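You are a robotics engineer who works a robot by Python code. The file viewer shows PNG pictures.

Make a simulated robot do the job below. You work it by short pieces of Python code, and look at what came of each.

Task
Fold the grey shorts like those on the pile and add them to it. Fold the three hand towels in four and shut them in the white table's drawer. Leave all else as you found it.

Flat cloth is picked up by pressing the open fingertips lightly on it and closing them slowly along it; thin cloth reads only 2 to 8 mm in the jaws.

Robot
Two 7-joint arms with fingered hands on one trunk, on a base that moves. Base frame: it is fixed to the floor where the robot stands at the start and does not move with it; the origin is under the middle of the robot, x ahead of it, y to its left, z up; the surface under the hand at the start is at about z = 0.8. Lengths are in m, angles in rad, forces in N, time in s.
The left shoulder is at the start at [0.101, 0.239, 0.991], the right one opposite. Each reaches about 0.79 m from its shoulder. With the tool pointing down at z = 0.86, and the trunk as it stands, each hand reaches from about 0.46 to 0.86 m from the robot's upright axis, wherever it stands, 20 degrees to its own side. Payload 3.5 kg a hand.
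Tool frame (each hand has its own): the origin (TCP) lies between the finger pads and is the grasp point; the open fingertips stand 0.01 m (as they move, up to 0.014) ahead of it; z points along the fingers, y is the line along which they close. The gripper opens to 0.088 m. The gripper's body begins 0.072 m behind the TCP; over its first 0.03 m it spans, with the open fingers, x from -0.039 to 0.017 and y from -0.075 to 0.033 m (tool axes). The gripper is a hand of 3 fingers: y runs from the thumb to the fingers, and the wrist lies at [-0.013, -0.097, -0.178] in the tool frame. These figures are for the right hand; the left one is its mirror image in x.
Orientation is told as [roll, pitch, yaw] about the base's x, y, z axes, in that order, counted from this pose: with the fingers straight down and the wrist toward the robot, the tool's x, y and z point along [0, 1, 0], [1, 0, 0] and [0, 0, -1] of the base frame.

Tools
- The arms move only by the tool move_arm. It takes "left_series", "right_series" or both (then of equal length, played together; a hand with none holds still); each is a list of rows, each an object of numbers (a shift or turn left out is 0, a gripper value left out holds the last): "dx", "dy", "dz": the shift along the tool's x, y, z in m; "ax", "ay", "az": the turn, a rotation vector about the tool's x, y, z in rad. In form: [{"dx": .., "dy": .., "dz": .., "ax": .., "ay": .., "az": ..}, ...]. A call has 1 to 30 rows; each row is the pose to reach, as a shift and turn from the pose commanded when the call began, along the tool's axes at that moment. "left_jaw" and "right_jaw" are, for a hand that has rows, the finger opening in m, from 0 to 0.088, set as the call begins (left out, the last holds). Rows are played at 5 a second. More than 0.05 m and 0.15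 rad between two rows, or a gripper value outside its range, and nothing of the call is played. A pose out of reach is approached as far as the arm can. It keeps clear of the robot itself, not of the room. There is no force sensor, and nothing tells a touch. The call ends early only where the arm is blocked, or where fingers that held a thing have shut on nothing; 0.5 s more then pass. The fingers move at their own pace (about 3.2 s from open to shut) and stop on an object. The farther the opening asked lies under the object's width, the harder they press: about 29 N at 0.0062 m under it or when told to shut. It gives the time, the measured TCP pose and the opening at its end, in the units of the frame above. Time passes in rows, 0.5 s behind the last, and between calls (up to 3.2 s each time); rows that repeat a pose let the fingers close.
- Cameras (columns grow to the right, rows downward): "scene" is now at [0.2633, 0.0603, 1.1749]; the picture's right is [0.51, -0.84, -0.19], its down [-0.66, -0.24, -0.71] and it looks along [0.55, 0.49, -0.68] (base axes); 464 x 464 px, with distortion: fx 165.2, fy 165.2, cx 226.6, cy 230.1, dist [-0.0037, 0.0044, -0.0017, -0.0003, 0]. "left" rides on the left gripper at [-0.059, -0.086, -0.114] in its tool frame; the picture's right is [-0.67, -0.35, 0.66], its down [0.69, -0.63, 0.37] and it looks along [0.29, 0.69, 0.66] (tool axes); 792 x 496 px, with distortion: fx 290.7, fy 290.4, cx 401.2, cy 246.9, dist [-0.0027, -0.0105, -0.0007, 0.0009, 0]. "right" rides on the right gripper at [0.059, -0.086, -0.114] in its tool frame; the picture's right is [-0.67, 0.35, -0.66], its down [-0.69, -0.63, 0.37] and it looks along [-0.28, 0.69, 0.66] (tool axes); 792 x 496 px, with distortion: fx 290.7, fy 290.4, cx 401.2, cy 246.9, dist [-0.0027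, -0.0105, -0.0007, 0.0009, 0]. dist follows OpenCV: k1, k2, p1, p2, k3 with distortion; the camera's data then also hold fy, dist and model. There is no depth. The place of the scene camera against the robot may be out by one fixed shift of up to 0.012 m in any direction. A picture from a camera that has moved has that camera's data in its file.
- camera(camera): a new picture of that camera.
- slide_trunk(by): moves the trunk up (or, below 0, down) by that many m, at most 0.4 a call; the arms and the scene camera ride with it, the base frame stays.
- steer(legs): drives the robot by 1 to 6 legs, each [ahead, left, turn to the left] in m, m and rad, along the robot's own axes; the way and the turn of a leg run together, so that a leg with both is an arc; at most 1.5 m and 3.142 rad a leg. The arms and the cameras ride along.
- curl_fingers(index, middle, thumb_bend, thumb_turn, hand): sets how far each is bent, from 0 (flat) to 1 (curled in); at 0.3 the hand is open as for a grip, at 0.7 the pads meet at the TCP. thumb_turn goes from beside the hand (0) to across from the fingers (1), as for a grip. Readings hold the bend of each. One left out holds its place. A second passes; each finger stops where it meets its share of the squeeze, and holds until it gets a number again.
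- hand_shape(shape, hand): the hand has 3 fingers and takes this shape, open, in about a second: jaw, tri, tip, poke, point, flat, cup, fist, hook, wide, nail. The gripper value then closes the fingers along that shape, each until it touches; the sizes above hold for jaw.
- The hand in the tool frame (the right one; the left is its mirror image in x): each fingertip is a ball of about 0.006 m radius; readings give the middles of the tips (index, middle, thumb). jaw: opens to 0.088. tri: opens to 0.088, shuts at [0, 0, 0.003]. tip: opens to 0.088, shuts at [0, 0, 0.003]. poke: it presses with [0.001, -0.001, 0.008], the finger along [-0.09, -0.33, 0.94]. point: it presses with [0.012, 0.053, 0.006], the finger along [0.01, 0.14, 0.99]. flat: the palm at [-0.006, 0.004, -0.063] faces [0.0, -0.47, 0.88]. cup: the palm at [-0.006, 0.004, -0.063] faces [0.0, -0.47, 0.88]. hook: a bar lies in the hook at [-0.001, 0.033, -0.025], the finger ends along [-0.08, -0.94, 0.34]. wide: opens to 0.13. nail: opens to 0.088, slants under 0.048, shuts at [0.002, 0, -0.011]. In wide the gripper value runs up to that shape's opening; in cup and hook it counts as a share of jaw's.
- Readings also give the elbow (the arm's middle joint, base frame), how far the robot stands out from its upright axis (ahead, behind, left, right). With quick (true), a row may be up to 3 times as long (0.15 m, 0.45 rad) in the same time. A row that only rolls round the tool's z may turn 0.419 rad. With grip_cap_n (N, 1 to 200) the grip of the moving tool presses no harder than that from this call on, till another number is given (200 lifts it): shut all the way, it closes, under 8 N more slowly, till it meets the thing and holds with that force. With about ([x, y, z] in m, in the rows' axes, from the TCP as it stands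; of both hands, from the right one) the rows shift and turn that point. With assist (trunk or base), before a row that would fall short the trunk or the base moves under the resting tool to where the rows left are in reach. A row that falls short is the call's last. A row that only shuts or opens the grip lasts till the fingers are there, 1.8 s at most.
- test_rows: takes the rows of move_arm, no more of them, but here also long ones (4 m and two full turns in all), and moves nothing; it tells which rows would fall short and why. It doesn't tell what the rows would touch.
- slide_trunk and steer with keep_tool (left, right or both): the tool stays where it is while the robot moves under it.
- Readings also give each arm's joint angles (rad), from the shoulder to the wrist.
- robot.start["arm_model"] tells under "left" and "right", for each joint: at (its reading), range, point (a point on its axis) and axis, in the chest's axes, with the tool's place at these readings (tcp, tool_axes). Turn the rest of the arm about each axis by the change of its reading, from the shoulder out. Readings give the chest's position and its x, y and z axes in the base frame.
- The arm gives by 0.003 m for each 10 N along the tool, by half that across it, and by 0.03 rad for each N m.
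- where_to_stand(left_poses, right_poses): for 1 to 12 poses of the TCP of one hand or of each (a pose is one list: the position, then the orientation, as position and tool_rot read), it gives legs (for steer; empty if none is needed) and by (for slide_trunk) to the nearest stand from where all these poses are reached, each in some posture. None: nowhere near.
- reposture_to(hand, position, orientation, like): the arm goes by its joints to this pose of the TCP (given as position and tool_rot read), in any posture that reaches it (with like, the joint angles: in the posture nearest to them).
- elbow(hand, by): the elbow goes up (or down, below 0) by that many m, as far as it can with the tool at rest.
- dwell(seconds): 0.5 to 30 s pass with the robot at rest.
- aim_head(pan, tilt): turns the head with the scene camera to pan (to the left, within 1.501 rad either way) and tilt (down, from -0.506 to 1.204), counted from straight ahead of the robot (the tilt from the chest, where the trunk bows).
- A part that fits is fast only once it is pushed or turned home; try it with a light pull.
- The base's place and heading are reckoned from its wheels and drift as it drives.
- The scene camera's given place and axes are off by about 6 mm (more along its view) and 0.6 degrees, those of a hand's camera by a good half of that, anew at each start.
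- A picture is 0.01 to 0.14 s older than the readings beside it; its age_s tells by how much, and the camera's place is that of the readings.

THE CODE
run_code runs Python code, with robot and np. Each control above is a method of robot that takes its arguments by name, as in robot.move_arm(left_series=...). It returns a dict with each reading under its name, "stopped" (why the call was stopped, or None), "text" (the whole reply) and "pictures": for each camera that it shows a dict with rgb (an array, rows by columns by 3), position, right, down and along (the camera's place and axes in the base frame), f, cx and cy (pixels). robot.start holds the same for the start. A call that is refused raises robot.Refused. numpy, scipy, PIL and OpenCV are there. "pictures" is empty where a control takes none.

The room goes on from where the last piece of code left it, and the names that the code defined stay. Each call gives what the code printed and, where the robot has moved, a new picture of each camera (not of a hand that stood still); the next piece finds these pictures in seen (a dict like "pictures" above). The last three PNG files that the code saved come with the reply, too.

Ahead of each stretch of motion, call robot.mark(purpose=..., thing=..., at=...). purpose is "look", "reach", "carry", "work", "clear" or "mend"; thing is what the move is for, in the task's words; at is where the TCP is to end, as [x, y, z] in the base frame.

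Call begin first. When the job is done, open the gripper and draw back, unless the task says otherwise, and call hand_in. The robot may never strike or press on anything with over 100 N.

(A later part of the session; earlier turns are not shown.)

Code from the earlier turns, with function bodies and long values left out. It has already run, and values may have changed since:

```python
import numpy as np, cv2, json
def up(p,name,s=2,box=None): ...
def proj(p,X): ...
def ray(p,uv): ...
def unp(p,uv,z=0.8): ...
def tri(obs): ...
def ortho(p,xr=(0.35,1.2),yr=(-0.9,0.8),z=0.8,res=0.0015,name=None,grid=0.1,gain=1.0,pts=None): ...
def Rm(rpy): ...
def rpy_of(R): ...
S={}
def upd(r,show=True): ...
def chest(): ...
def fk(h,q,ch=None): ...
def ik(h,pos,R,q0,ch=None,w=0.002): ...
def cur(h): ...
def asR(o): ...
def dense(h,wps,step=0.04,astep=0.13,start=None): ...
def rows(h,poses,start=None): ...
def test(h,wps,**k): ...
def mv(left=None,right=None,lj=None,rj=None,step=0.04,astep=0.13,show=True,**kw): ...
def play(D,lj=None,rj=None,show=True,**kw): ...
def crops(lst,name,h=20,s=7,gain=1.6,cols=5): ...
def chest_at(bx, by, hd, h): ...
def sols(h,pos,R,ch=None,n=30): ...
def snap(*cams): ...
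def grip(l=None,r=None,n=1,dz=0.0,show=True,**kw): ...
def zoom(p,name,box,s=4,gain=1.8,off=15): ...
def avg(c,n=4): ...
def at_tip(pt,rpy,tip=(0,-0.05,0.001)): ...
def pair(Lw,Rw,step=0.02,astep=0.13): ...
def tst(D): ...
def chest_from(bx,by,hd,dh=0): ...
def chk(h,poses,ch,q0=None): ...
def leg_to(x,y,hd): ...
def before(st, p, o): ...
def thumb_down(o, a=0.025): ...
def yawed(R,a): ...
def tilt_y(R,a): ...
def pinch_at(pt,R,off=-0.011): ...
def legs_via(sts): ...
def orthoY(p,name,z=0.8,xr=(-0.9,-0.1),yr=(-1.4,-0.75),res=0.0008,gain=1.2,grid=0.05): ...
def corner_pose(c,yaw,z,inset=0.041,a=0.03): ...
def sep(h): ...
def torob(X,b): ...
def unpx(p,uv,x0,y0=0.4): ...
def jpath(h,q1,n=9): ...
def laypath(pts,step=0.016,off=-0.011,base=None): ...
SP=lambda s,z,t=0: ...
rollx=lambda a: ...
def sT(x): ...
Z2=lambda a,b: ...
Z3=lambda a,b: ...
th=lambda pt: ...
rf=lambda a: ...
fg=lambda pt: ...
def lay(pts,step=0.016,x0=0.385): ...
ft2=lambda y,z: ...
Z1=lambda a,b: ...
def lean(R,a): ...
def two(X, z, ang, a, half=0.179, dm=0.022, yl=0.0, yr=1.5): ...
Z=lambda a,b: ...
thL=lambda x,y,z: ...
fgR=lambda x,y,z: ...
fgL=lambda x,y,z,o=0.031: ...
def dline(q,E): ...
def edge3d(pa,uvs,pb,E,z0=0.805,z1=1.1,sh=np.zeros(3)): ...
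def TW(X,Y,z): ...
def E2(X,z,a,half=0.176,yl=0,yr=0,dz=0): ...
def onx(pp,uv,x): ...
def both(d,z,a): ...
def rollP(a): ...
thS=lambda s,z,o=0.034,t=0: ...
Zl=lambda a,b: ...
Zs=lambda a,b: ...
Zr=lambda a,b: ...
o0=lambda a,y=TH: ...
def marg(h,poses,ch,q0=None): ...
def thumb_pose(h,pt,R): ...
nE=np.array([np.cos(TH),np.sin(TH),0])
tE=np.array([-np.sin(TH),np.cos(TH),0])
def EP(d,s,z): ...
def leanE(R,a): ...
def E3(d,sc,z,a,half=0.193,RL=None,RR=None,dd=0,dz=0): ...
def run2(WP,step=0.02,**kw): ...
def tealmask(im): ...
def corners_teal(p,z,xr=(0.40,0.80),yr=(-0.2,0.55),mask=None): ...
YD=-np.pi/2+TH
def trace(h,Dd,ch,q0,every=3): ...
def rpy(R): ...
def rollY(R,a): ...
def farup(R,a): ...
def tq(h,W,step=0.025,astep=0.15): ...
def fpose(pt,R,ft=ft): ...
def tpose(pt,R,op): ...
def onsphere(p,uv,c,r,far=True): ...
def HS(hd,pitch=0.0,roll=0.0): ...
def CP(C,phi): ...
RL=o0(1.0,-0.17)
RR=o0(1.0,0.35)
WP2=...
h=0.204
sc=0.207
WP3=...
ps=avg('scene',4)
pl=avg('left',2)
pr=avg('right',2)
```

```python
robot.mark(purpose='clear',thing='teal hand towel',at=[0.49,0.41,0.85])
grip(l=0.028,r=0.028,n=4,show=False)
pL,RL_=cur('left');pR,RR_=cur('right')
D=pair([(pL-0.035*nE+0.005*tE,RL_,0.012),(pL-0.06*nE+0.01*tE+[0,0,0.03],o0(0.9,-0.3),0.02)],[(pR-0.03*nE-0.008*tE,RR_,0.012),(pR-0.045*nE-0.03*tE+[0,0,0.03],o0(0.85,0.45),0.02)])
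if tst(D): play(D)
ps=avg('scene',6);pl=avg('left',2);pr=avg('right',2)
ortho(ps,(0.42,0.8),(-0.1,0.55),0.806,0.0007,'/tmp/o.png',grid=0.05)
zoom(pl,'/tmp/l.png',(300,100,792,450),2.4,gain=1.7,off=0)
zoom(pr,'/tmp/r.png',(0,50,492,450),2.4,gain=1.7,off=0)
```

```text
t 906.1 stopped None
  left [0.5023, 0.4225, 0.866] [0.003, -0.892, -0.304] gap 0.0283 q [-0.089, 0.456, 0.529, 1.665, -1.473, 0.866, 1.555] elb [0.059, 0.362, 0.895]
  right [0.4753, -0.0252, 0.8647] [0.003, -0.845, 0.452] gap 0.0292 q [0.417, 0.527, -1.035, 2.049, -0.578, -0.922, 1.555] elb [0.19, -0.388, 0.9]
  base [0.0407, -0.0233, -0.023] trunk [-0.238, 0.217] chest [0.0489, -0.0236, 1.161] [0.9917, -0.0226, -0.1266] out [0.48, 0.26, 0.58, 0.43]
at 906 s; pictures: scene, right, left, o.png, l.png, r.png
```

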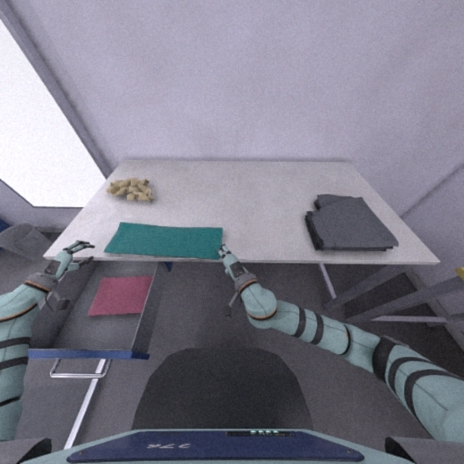

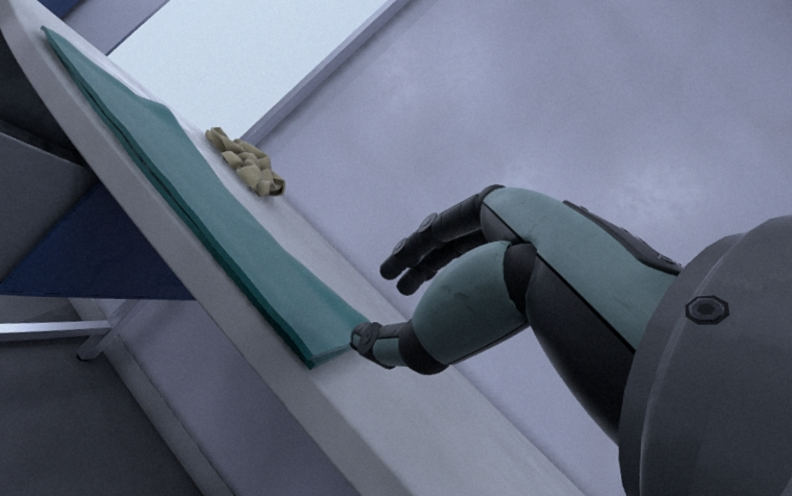

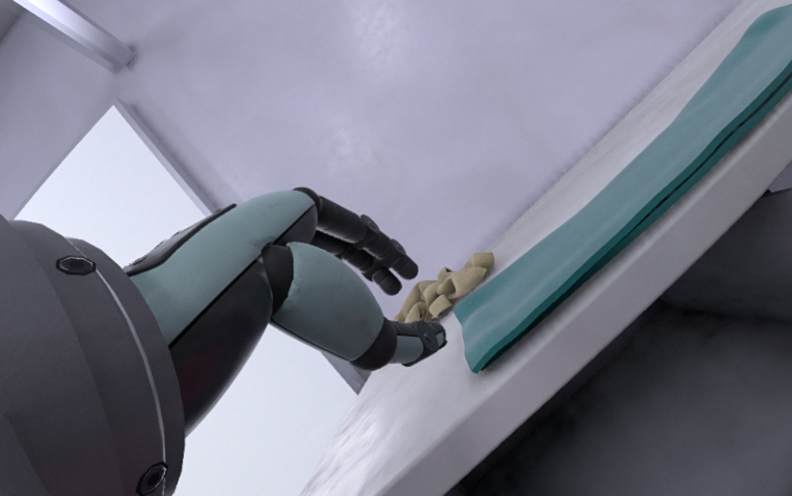

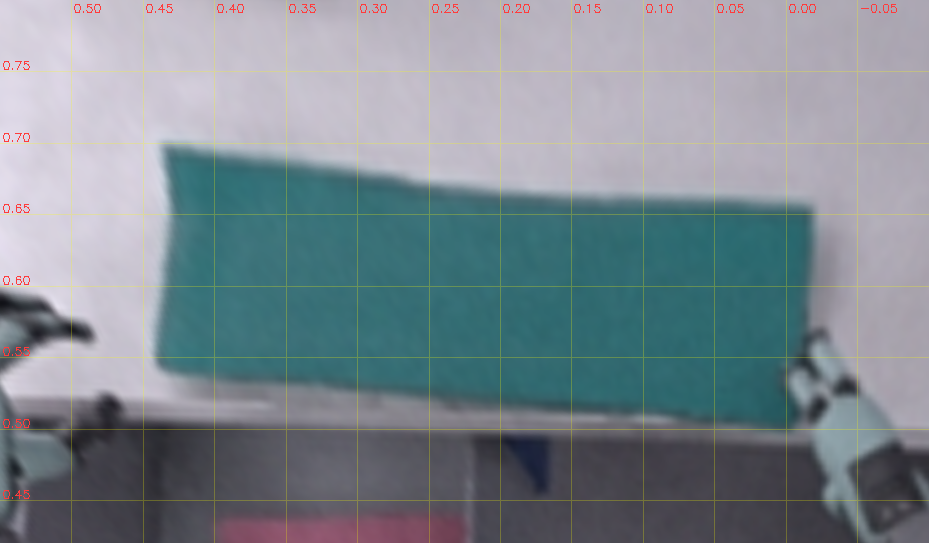

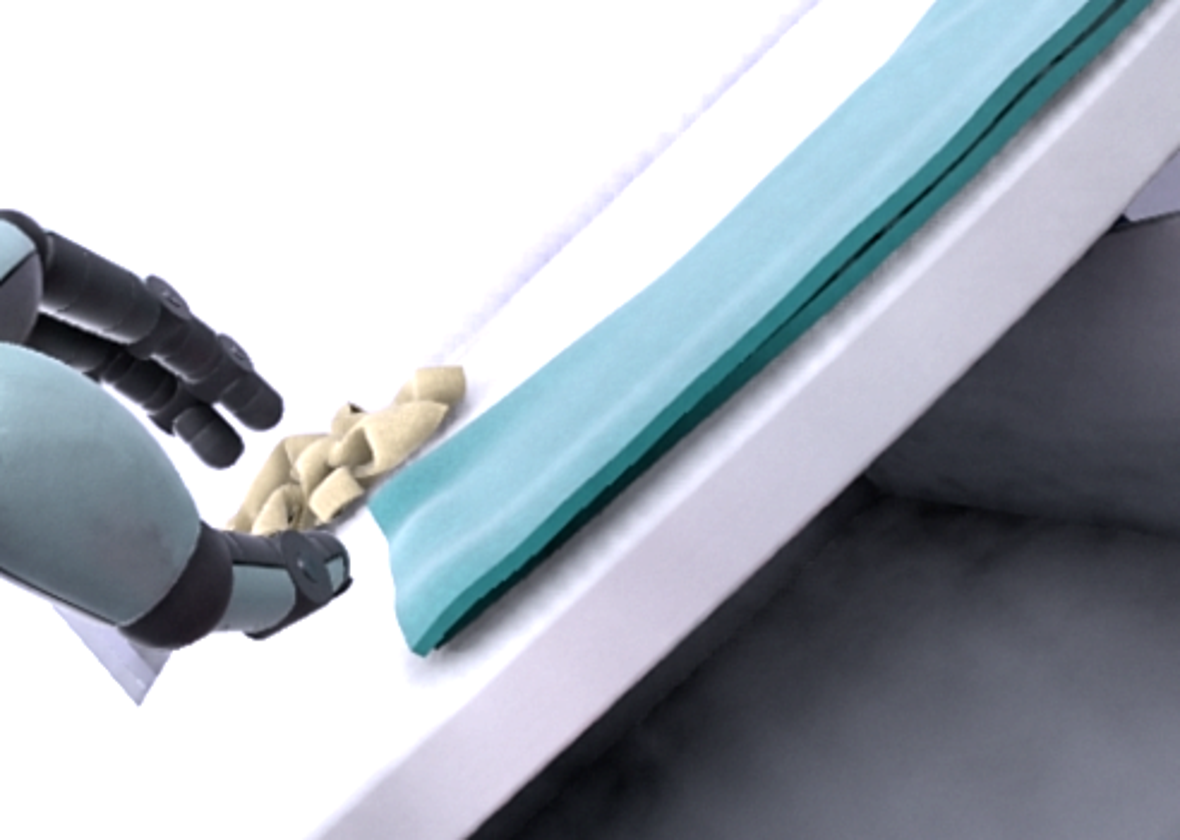

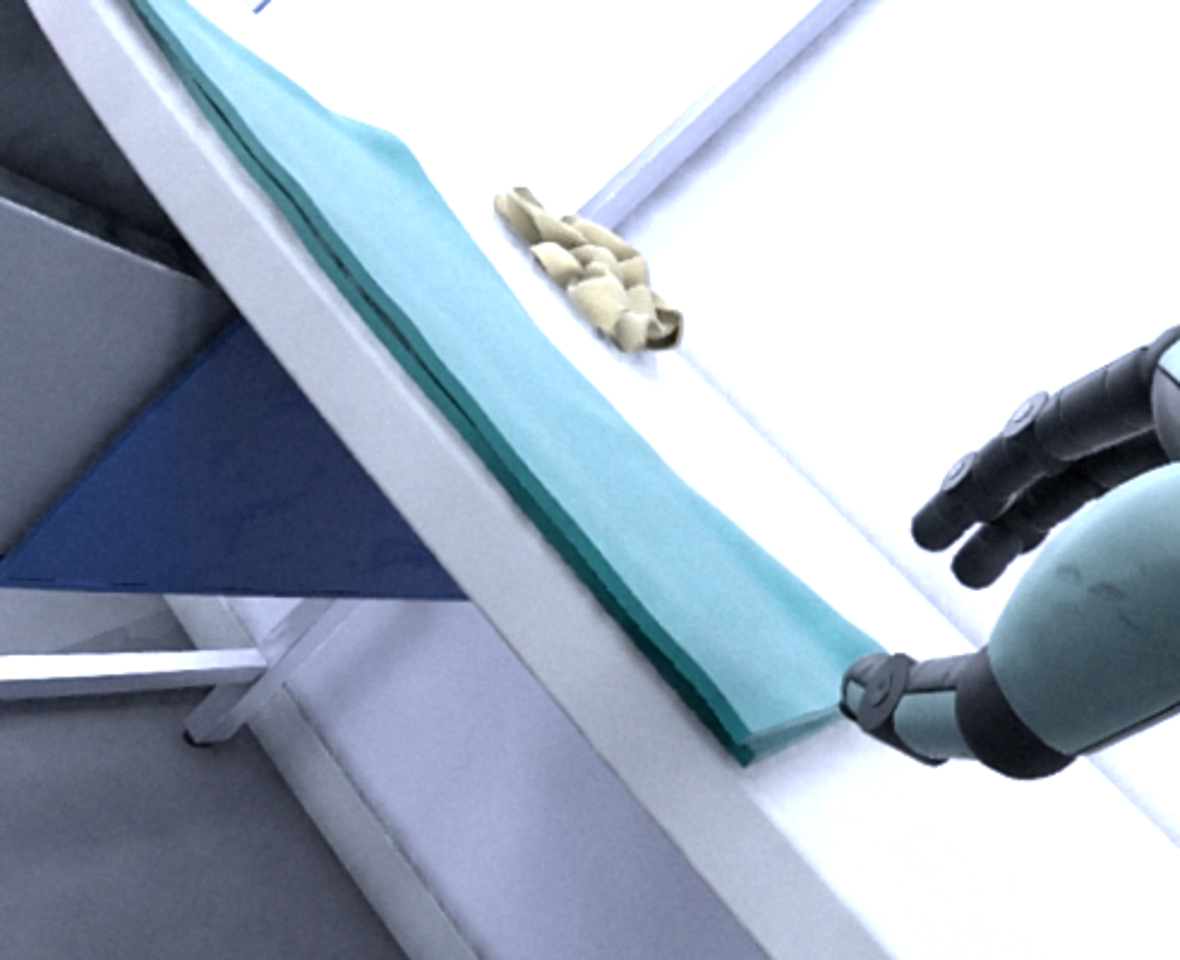

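```python
from skimage import measure
Pc,ar=corners_teal(ps,0.806);print(Pc,ar,Pc.mean(0))
im=ortho(ps,(0.40,0.80),(-0.2,0.55),0.806,0.001,None,grid=0);m=tealmask(im);ii,jj=np.nonzero(m);X=0.8-ii*0.001;Y=0.55-jj*0.001
print('centroid',X.mean(),Y.mean());w_,v_=np.linalg.eigh(np.cov(X,Y));print(np.degrees(np.arctan2(v_[1,1],v_[0,1])))
for xx in (0.56,0.6,0.64): print(xx,Y[np.abs(X-xx)<0.001].min(),Y[np.abs(X-xx)<0.001].max())
print('left cam corner',unp(pl,(300+420/2.4,100+655/2.4),0.805),'right cam corner',unp(pr,(747/2.4,50+765/2.4),0.80))
yw=-1.66;C=np.array([0.589,0.206])
oP=thumb_down([0,0,yw],0.055)
def path(C):
    return [((C[0],C[1],0.87),oP),((C[0],C[1],0.811),oP),((C[0],C[1],1.03),oP),((0.50,0.42,1.06),o0(-0.25,YD)),((0.43,0.61,1.04),o0(-0.45,YD)),((0.43,0.61,0.955),o0(-0.45,YD)),((0.425,0.55,0.93),o0(-0.5,YD)),((0.42,0.42,0.80),o0(-0.55,YD)),((0.42,0.325,0.745),o0(-0.6,YD)),((0.42,0.32,0.715),o0(-0.65,YD))]
W=path(C)
for bx in (0.041,0.075,0.11):
    ch=chest_from(bx,-0.023,-0.023)
    ss=sols('left',W[0][0],W[0][1],ch,n=16)
    print('base',bx)
    for s in ss[:6]:
        print(s,end=' ');q=trace('left',dense('left',W[1:],0.03,0.12,(np.array(W[0][0]),W[0][1])),ch,s[1],0)
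```

```text
[[ 0.541  0.447]
 [ 0.697  0.433]
 [ 0.657 -0.021]
 [ 0.5   -0.007]] 0.0659 [0.59875    0.21299998]
centroid 0.5959209130389049 0.212413121553188
84.72342958494242
0.56 -0.01100000000000001 0.44000000000000006
0.6 -0.015000000000000013 0.43400000000000005
0.64 -0.018000000000000016 0.42900000000000005
left cam corner [[0.5433 0.4297 0.805 ]] right cam corner [[ 0.5021 -0.0172  0.8   ]]
base 0.041
(0.78, [0.91, 0.76, -0.48, 1.12, -2.09, 1.85, 1.2], [0.33, 0.37, 1.03]) min marg 0.25 maxerr 0.000
(0.59, [0.85, 0.5, -0.0, 1.12, 2.02, -2.27, -0.58], [0.33, 0.32, 0.99]) min marg 0.05 maxerr 0.000
(0.37, [1.62, -0.03, 2.04, 1.14, -0.18, -2.37, -1.57], [0.4, 0.13, 1.12]) min marg 0.05 maxerr 0.000
(0.26, [1.74, 0.91, -2.31, 1.13, -0.25, 1.15, 0.84], [0.38, 0.34, 1.21]) min marg 0.05 maxerr 0.000
(0.06, [0.85, 0.49, 0.01, 1.12, -2.8, 2.29, 0.9], [0.33, 0.31, 0.98]) min marg 0.05 maxerr 0.000
(0.05, [1.81, 0.83, -2.52, 1.13, -2.53, -1.17, -1.8], [0.39, 0.32, 1.22]) min marg 0.05 maxerr 0.084
base 0.075
(1.16, [1.03, 1.06, -1.0, 1.35, -1.48, 1.41, 1.38], [0.35, 0.42, 1.09]) min marg 0.49 maxerr 0.000
(1.16, [0.99, 1.03, -0.9, 1.35, -1.56, 1.46, 1.38], [0.35, 0.42, 1.08]) min marg 0.47 maxerr 0.000
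(0.88, [1.43, 1.13, -1.68, 1.36, -0.89, 1.11, 1.23], [0.37, 0.41, 1.17]) min marg 0.47 maxerr 0.000
(0.62, [0.73, 0.56, -0.05, 1.33, 2.1, -2.25, -0.49], [0.33, 0.34, 0.97]) min marg 0.05 maxerr 0.000
(0.61, [0.82, 0.87, -0.52, 1.34, 2.25, -1.75, -0.73], [0.34, 0.4, 1.03]) min marg 0.09 maxerr 0.000
(0.5, [0.93, 0.99, -0.77, 1.35, 2.36, -1.55, -0.85], [0.34, 0.41, 1.06]) min marg 0.07 maxerr 0.000
base 0.11
(0.97, [0.96, 1.15, -0.98, 1.54, -1.46, 1.32, 1.47], [0.36, 0.44, 1.1]) min marg 0.40 maxerr 0.000
(0.44, [0.96, 1.15, -0.97, 1.54, 2.42, -1.33, -0.92], [0.36, 0.44, 1.1]) min marg 0.05 maxerr 0.000
(0.16, [1.61, -0.21, 1.98, 1.54, 0.94, 2.7, -0.68], [0.45, 0.08, 1.1]) min marg 0.05 maxerr 0.000
(0.07, [1.44, 1.23, -1.72, 1.55, 2.79, -1.0, -1.3], [0.39, 0.43, 1.18]) min marg 0.05 maxerr 0.000
(0.05, [1.91, 1.01, -2.52, 1.53, -2.71, -0.89, -1.92], [0.43, 0.36, 1.26]) min marg 0.05 maxerr 0.101
(0.05, [1.91, 1.01, -2.52, 1.53, -2.71, -0.89, -1.92], [0.43, 0.36, 1.26]) min marg 0.05 maxerr 0.101
at 906 s; pictures: none, as the robot has not moved
```

```python
C=np.array([0.593,0.203]);W=path(C)
ch=chest_from(0.075,-0.023,-0.023)
hov=np.array([C[0]-0.034,C[1],0.885])
Lw=[((0.53,0.36,0.93),o0(0.5,-0.9),0.03),(hov,oP,0.025)]
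Rw=[((0.50,-0.12,0.93),o0(0.65,0.55)),((0.50,-0.24,0.96),o0(0.45,0.6))]
D=pair(Lw,Rw,0.03,0.13)
q=trace('left',D['left'],None,S['left_joint angles'],3)
q=trace('left',dense('left',W,0.03,0.12,(hov+[0.034,0,0],oP)),ch,q,4)
robot.mark(purpose='reach',thing='teal hand towel',at=[C[0],C[1],0.811])
if tst(D):
    play(D,lj=0.065,rj=0.05,show=False)
    upd(robot.steer(legs=[[0.034,0,0]]))
pl=avg('left',2);ps=avg('scene',4)
ortho(pl,(0.42,0.8),(-0.1,0.55),0.806,0.0007,'/tmp/o.png',grid=0.05)
```

```text
[0.507 0.412 0.877] 0.0 m0.86 [-0.07  0.56  0.48  1.66 -1.51  0.92  1.61] [0.07 0.39 0.91]
   [0.521 0.381 0.909] 0.0 m0.89 [ 0.04  0.84  0.33  1.62 -1.56  1.13  1.71] [0.11 0.44 0.96]
   [0.534 0.338 0.924] 0.0 m0.98 [ 0.27  1.01  0.08  1.54 -1.61  1.37  1.65] [0.17 0.46 1.01]
   [0.547 0.27  0.904] 0.0 m1.04 [ 0.56  1.01 -0.25  1.48 -1.74  1.53  1.52] [0.24 0.45 1.02]
   [0.559 0.203 0.885] 0.0 m0.97 [ 0.87  0.9  -0.58  1.34 -1.9   1.72  1.36] [0.31 0.4  1.04]
min marg 0.86 maxerr 0.000
   [0.593 0.203 0.87 ] 0.0 m0.96 [ 0.86  0.89 -0.59  1.32 -1.9   1.7   1.35] [0.34 0.4  1.04]
   [0.593 0.203 0.866] 0.0 m0.96 [ 0.85  0.88 -0.59  1.31 -1.9   1.69  1.34] [0.34 0.4  1.04]
   [0.593 0.203 0.975] 0.0 m1.00 [ 1.    0.99 -0.55  1.42 -1.87  1.85  1.44] [0.35 0.41 1.08]
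   [0.57  0.257 1.038] 0.0 m0.87 [ 1.04  1.18 -0.53  1.49 -1.84  1.99  1.4 ] [0.33 0.44 1.13]
   [0.523 0.366 1.052] 0.0 m0.79 [ 0.93  1.48 -0.51  1.54 -1.8   2.07  1.2 ] [0.27 0.49 1.17]
   [0.48  0.474 1.054] 0.0 m0.81 [ 0.76  1.73 -0.52  1.47 -1.74  2.05  0.93] [0.21 0.5  1.22]
   [0.44  0.583 1.043] 0.0 m0.70 [ 0.61  1.86 -0.6   1.28 -1.69  1.97  0.62] [0.18 0.5  1.24]
   [0.43  0.61  0.955] 0.0 m0.77 [ 0.46  1.79 -0.66  1.25 -1.57  1.68  0.66] [0.19 0.51 1.22]
   [0.424 0.531 0.911] 0.0 m0.70 [ 0.35  1.86 -0.67  1.65 -1.51  1.33  1.09] [0.18 0.5  1.23]
   [0.421 0.457 0.837] 0.0 m0.67 [ 0.37  1.68 -0.72  1.85 -1.81  1.22  1.48] [0.19 0.51 1.18]
   [0.42  0.372 0.772] 0.0 m0.57 [ 0.45  1.41 -0.84  1.95 -2.22  1.3   1.82] [0.22 0.5  1.1 ]
   [0.42  0.32  0.715] 0.0 m0.34 [ 0.52  1.17 -0.99  1.89 -2.53  1.39  1.99] [0.25 0.47 1.04]
min marg 0.34 maxerr 0.000
t 911.3 stopped None
  left [0.5935, 0.2013, 0.8847] [0.0, -0.054, -1.658] gap 0.0644 q [0.871, 0.932, -0.6, 1.382, -1.859, 1.684, 1.395] elb [0.342, 0.408, 1.048]
  right [0.5349, -0.2414, 0.9584] [0.009, -0.457, 0.593] gap 0.049 q [0.791, 1.539, -0.969, 2.292, 0.475, -0.447, 1.253] elb [0.221, -0.553, 1.162]
  base [0.0723, -0.0254, -0.02] trunk [-0.238, 0.216] chest [0.086, -0.0256, 1.1617] [0.9914, -0.0224, -0.1293] out [0.58, 0.26, 0.51, 0.59]
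at 911 s; pictures: scene, right, left, o.png
```

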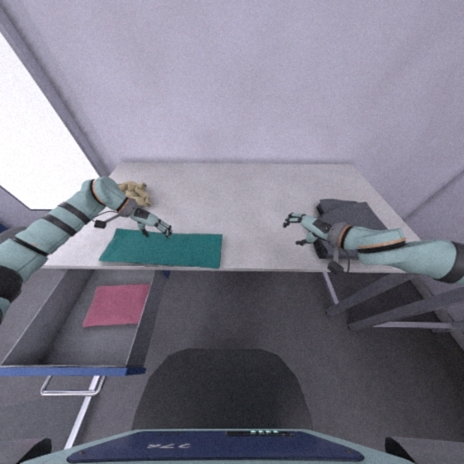

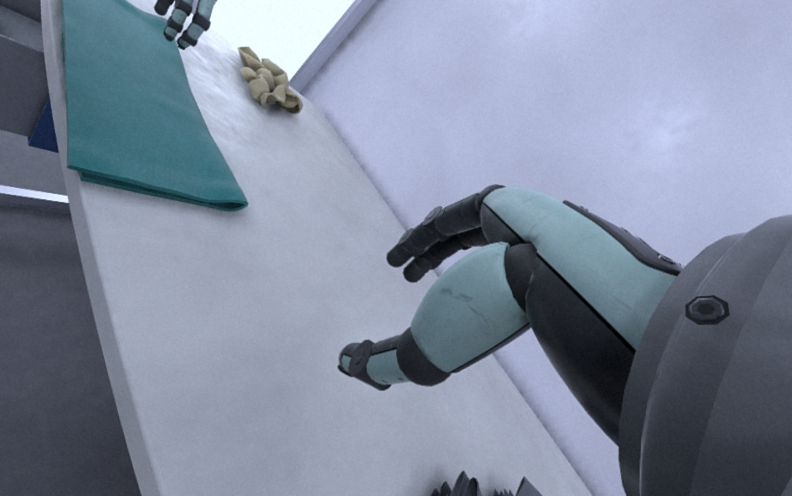

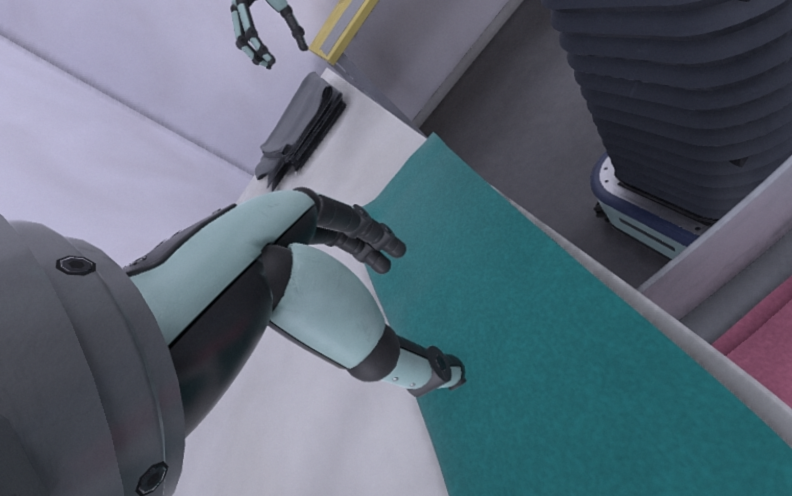

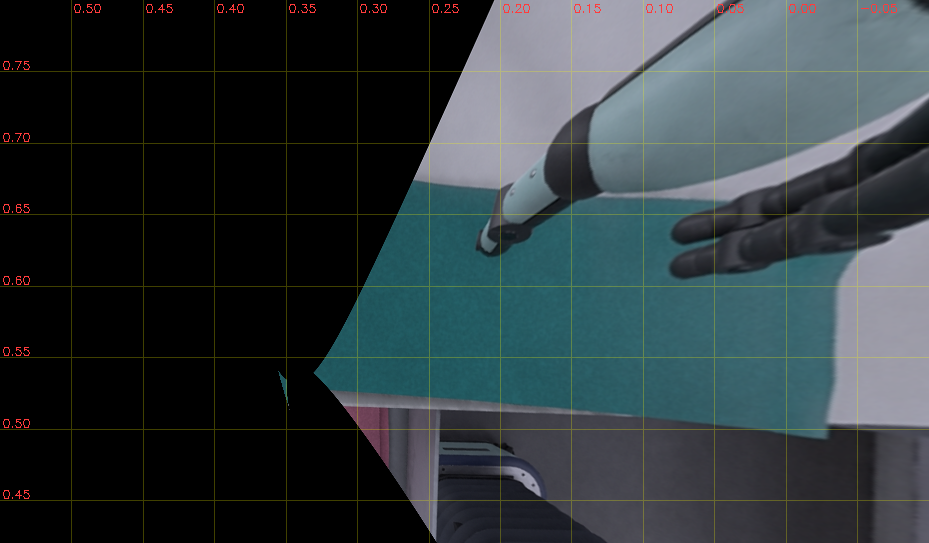

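```python
pr=avg('right',2)
im=ortho(ps,(0.40,0.80),(-0.2,0.55),0.808,0.001,None,grid=0);m=tealmask(im);ii,jj=np.nonzero(m);X=0.8-ii*0.001;Y=0.55-jj*0.001
for xx in (0.55,0.58,0.6): print('scene',xx,Y[np.abs(X-xx)<0.001].min().round(3),Y[np.abs(X-xx)<0.001].max().round(3))
for yy in (0.1,0.15,0.3): print('scene',yy,X[np.abs(Y-yy)<0.001].min().round(3),X[np.abs(Y-yy)<0.001].max().round(3))
for nm,pp in (('left',pl),('right',pr)):
    im=ortho(pp,(0.40,0.80),(-0.2,0.55),0.809,0.001,None,grid=0);m=tealmask(im);ii,jj=np.nonzero(m);X=0.8-ii*0.001;Y=0.55-jj*0.001
    for xx in (0.55,0.58,0.6): print(nm,xx,Y[np.abs(X-xx)<0.001].min().round(3))
    for yy in (0.1,0.21): print(nm,yy,X[np.abs(Y-yy)<0.001].min().round(3),X[np.abs(Y-yy)<0.001].max().round(3))
```

```text
scene 0.55 -0.011 0.438
scene 0.58 -0.013 0.436
scene 0.6 -0.015 0.433
scene 0.1 0.512 0.657
scene 0.15 0.515 0.658
scene 0.3 0.529 0.654
left 0.55 -0.027
left 0.58 -0.028
left 0.6 -0.029
left 0.1 0.509 0.658
left 0.21 0.52 0.665
right 0.55 -0.03
right 0.58 -0.031
right 0.6 -0.032
right 0.1 0.503 0.646
right 0.21 0.512 0.65
at 911 s; pictures: none, as the robot has not moved
```

```python
print(cur('left')[0],S['left_finger_gap'],S['time_s'])
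C=np.array([0.591,0.205])
robot.mark(purpose='reach',thing='teal hand towel',at=[C[0],C[1],0.811])
Dd=dense('left',[((C[0],C[1],0.83),oP,0.02),((C[0],C[1],0.811),oP,0.007)])
play({'left':Dd},show=False)
print(cur('left')[0])
grip(l=0.0,n=14,dz=0.002,show=False);print(sep('left'),S['left_finger_gap'],cur('left')[0])
pl=avg('left',2);pr=avg('right',2)
zoom(pl,'/tmp/l.png',(250,100,750,496),2.2,gain=1.6,off=0)
zoom(pr,'/tmp/r.png',(0,0,320,240),3.5,gain=1.7,off=0)
```

```text
[0.5935 0.2013 0.8847] 0.0644 911.3
  OFF left [-0.0018 -0.0006  0.0043] 0.007
[0.5892 0.2044 0.8153]
(0.0175, -0.0115) 0.0 [0.5896 0.2052 0.8151]
at 919 s; pictures: scene, left, l.png, r.png
```

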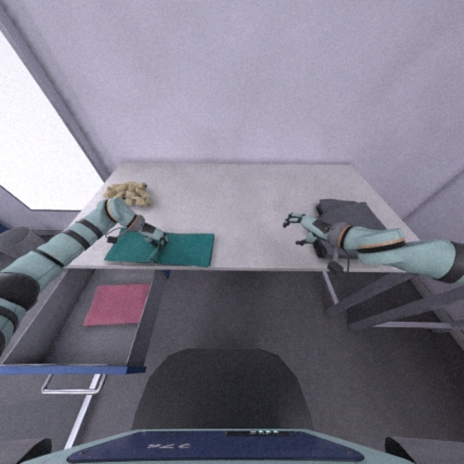

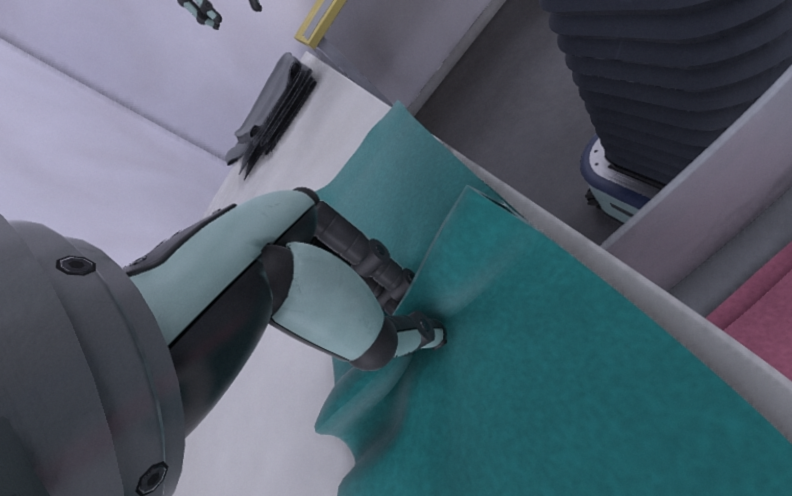

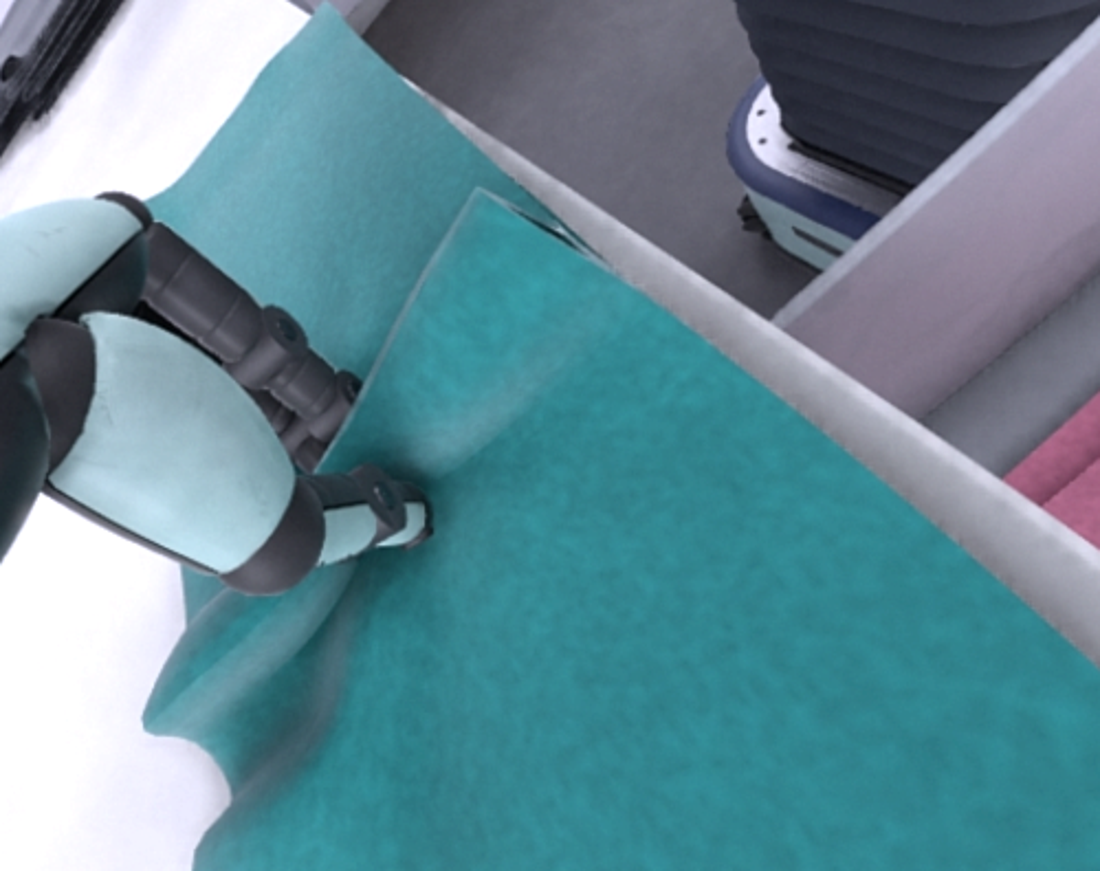

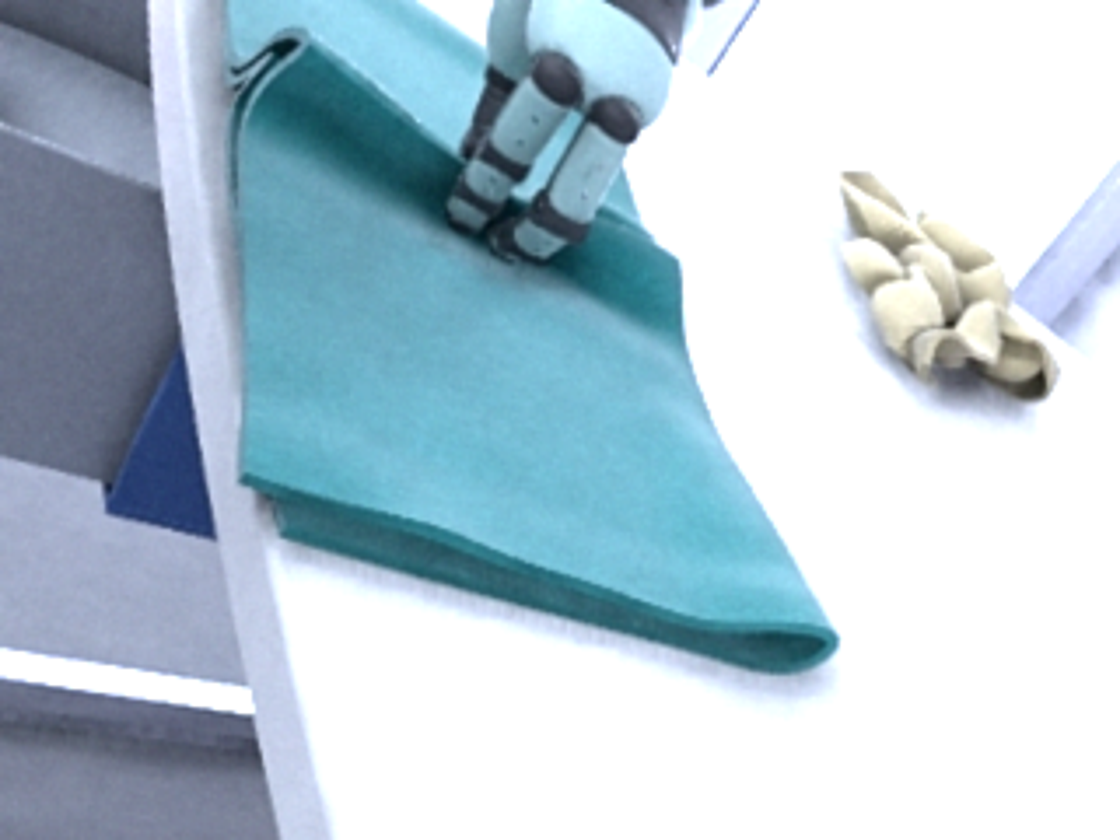

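```python
robot.mark(purpose='work',thing='teal hand towel',at=[C[0],C[1],1.05])
Dd=dense('left',[((C[0],C[1],0.86),oP,0.009),((C[0],C[1],1.00),o0(-0.05,yw),0.018),((C[0],C[1],1.05),o0(-0.1,yw),0.013)])
play({'left':Dd});print(sep('left'))
ps=avg('scene',4);pr=avg('right',2);pl=avg('left',2)
zoom(ps,'/tmp/s.png',(80,150,220,280),7,gain=1.7,off=10)
zoom(pr,'/tmp/r.png',(0,0,400,240),3,gain=1.7,off=0)
```

```text
t 922.7 stopped None
  left [0.5918, 0.2063, 1.045] [-0.005, 0.098, -1.662] gap 0.0 q [1.216, 1.086, -0.667, 1.473, -1.892, 1.97, 1.524] elb [0.368, 0.413, 1.144]
  right [0.5331, -0.2412, 0.9591] [0.007, -0.457, 0.593] gap 0.049 q [0.794, 1.541, -0.969, 2.293, 0.478, -0.447, 1.253] elb [0.221, -0.553, 1.161]
  base [0.0722, -0.0254, -0.02] trunk [-0.238, 0.216] chest [0.0842, -0.0254, 1.1609] [0.9915, -0.0224, -0.1284] out [0.58, 0.26, 0.52, 0.59]
  OFF left [ 0.0008  0.0013 -0.005 ] 0.006
(0.0171, -0.0116)
at 923 s; pictures: scene, left, s.png, r.png
```

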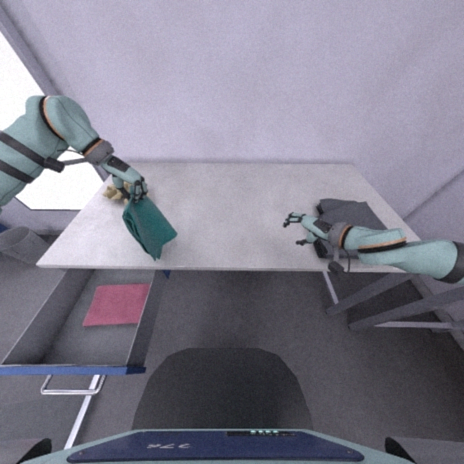

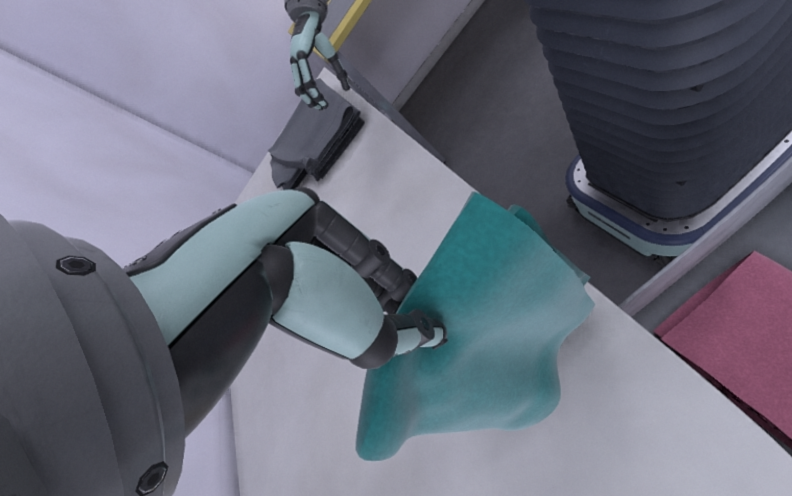

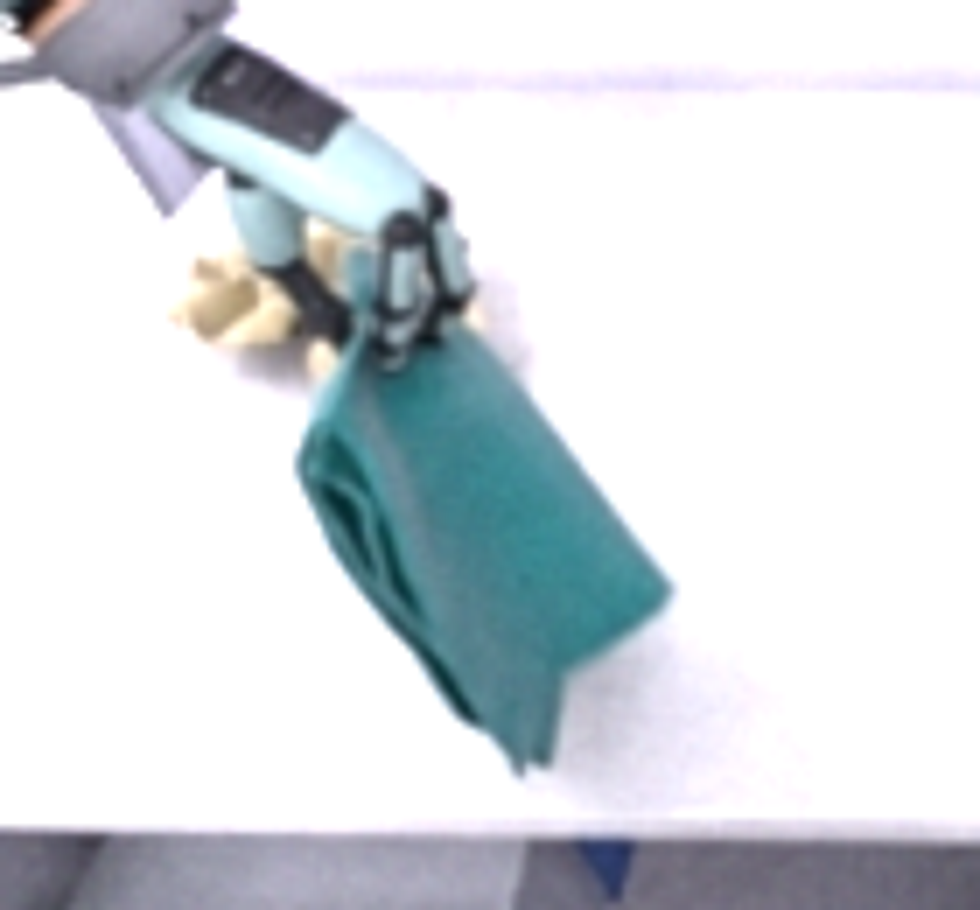

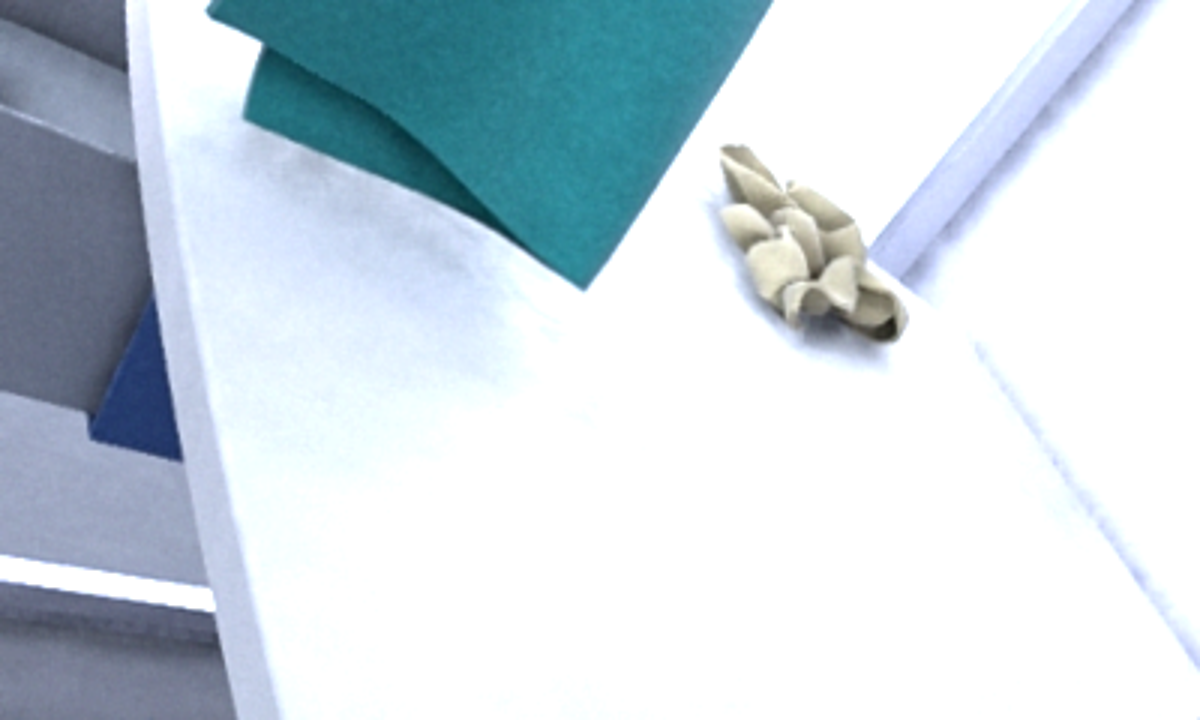

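```python
ps=avg('scene',6);pr=avg('right',2);pl=avg('left',2)
zoom(ps,'/tmp/s.png',(110,180,190,270),11,gain=1.9,off=10)
zoom(pr,'/tmp/r.png',(0,0,400,240),3,gain=1.7,off=0)
zoom(pl,'/tmp/l.png',(320,160,640,480),3.4,gain=1.6,off=0)
```

```text
at 925 s; pictures: s.png, r.png, l.png
```

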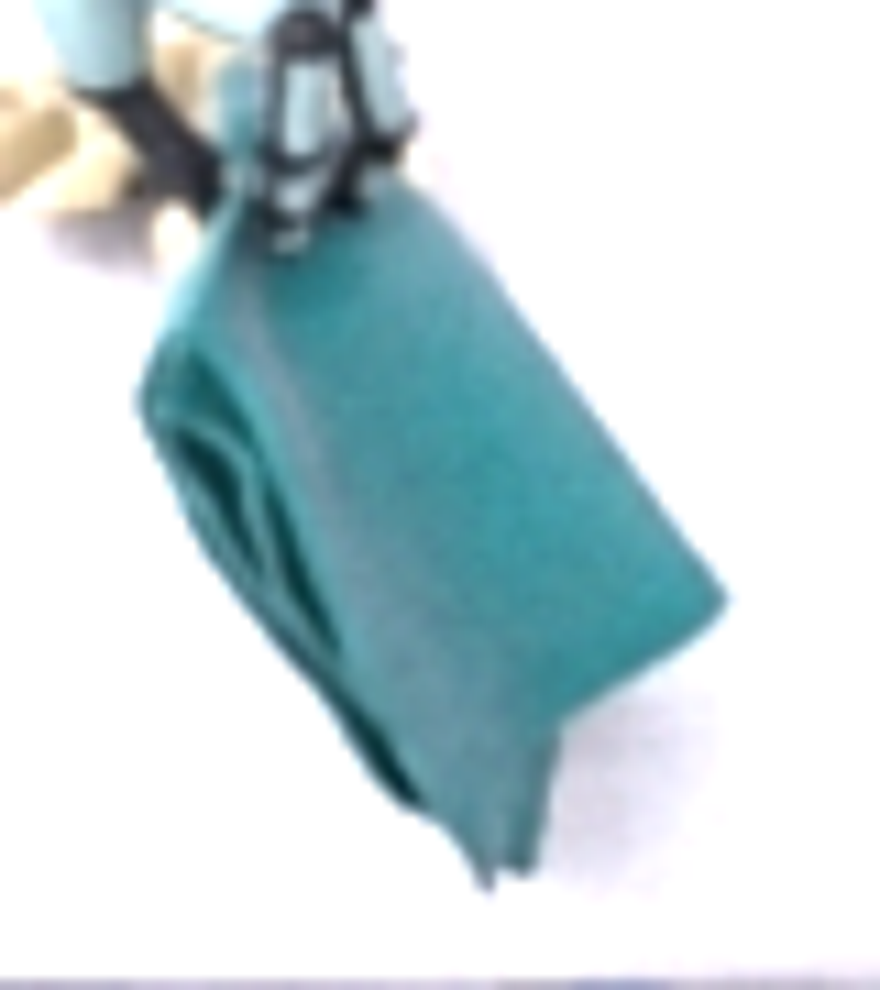

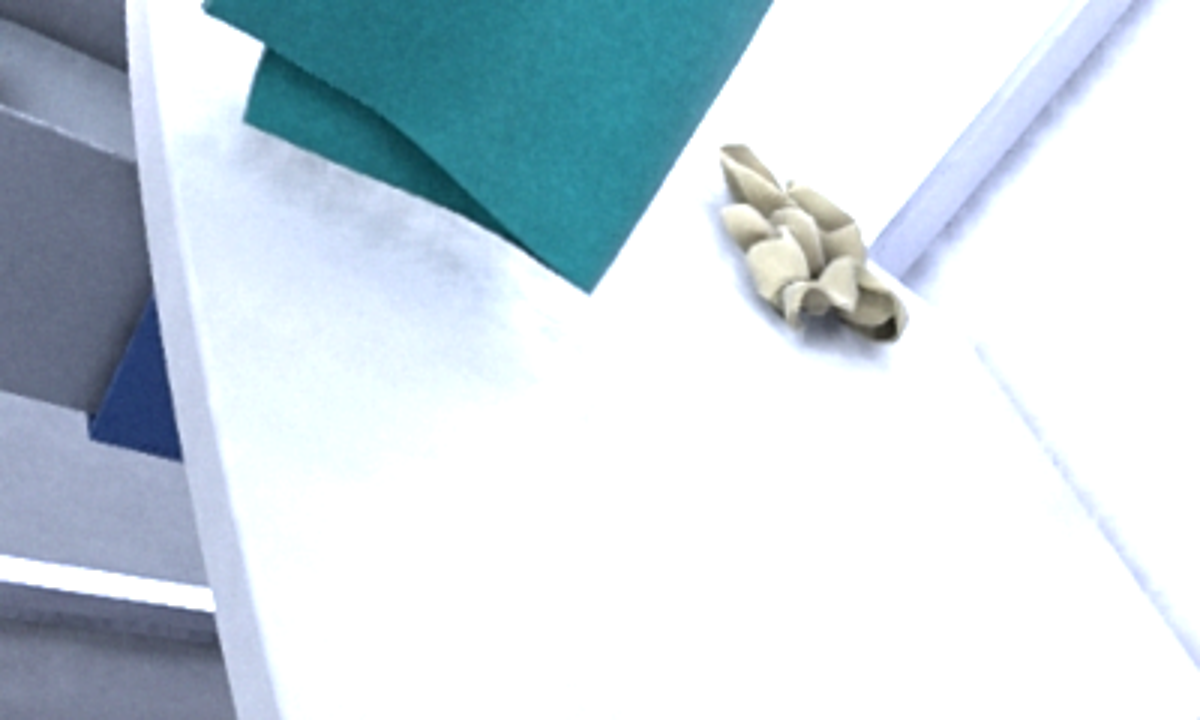

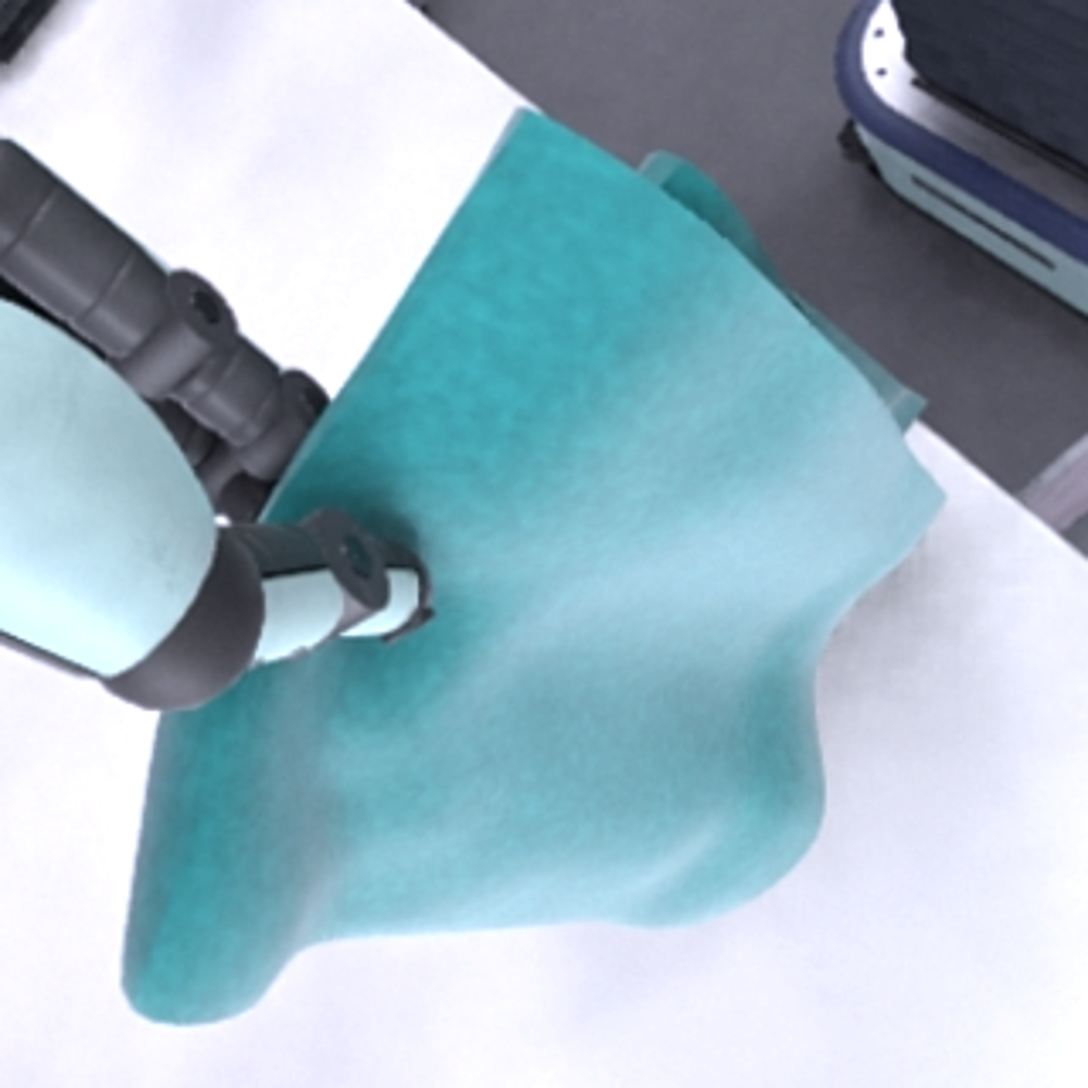

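```python
def sp(a,b): return (110+a/11-.5,180+b/11-.5)
print(tri([(ps,sp(730,600)),(pr,(592/3-.5,293/3-.5))]))
print(tri([(ps,sp(487,890)),(pr,(204/3-.5,8/3-.5))]))
print(tri([(ps,sp(530,877)),(pr,(244/3-.5,122/3-.5))]))
print('top near',tri([(ps,sp(140,400)),(pl,(320+525/3.4,160+108/3.4))]))
print('thumb side near corner',tri([(ps,sp(400,805)),(pl,(320+945/3.4,160+497/3.4))]))
print('top far',tri([(ps,sp(235,70)),(pl,(320+170/3.4,160+1015/3.4))]))
ortho(ps,(0.2,0.6),(0.15,0.65),0.668,0.0006,'/tmp/o.png',grid=0.05,gain=1.4)
```

```text
(array([0.638 , 0.1654, 0.8268]), [0.0018, 0.0018])
(array([0.5096, 0.217 , 0.8381]), [0.0053, 0.0053])
(array([0.5346, 0.2208, 0.8028]), [0.005, 0.005])
top near (array([0.523 , 0.2139, 1.0634]), [0.0106, 0.0106])
thumb side near corner (array([0.5271, 0.2359, 0.8715]), [0.0004, 0.0004])
top far (array([0.6543, 0.2516, 1.0474]), [0.0002, 0.0002])
at 925 s; pictures: o.png
```

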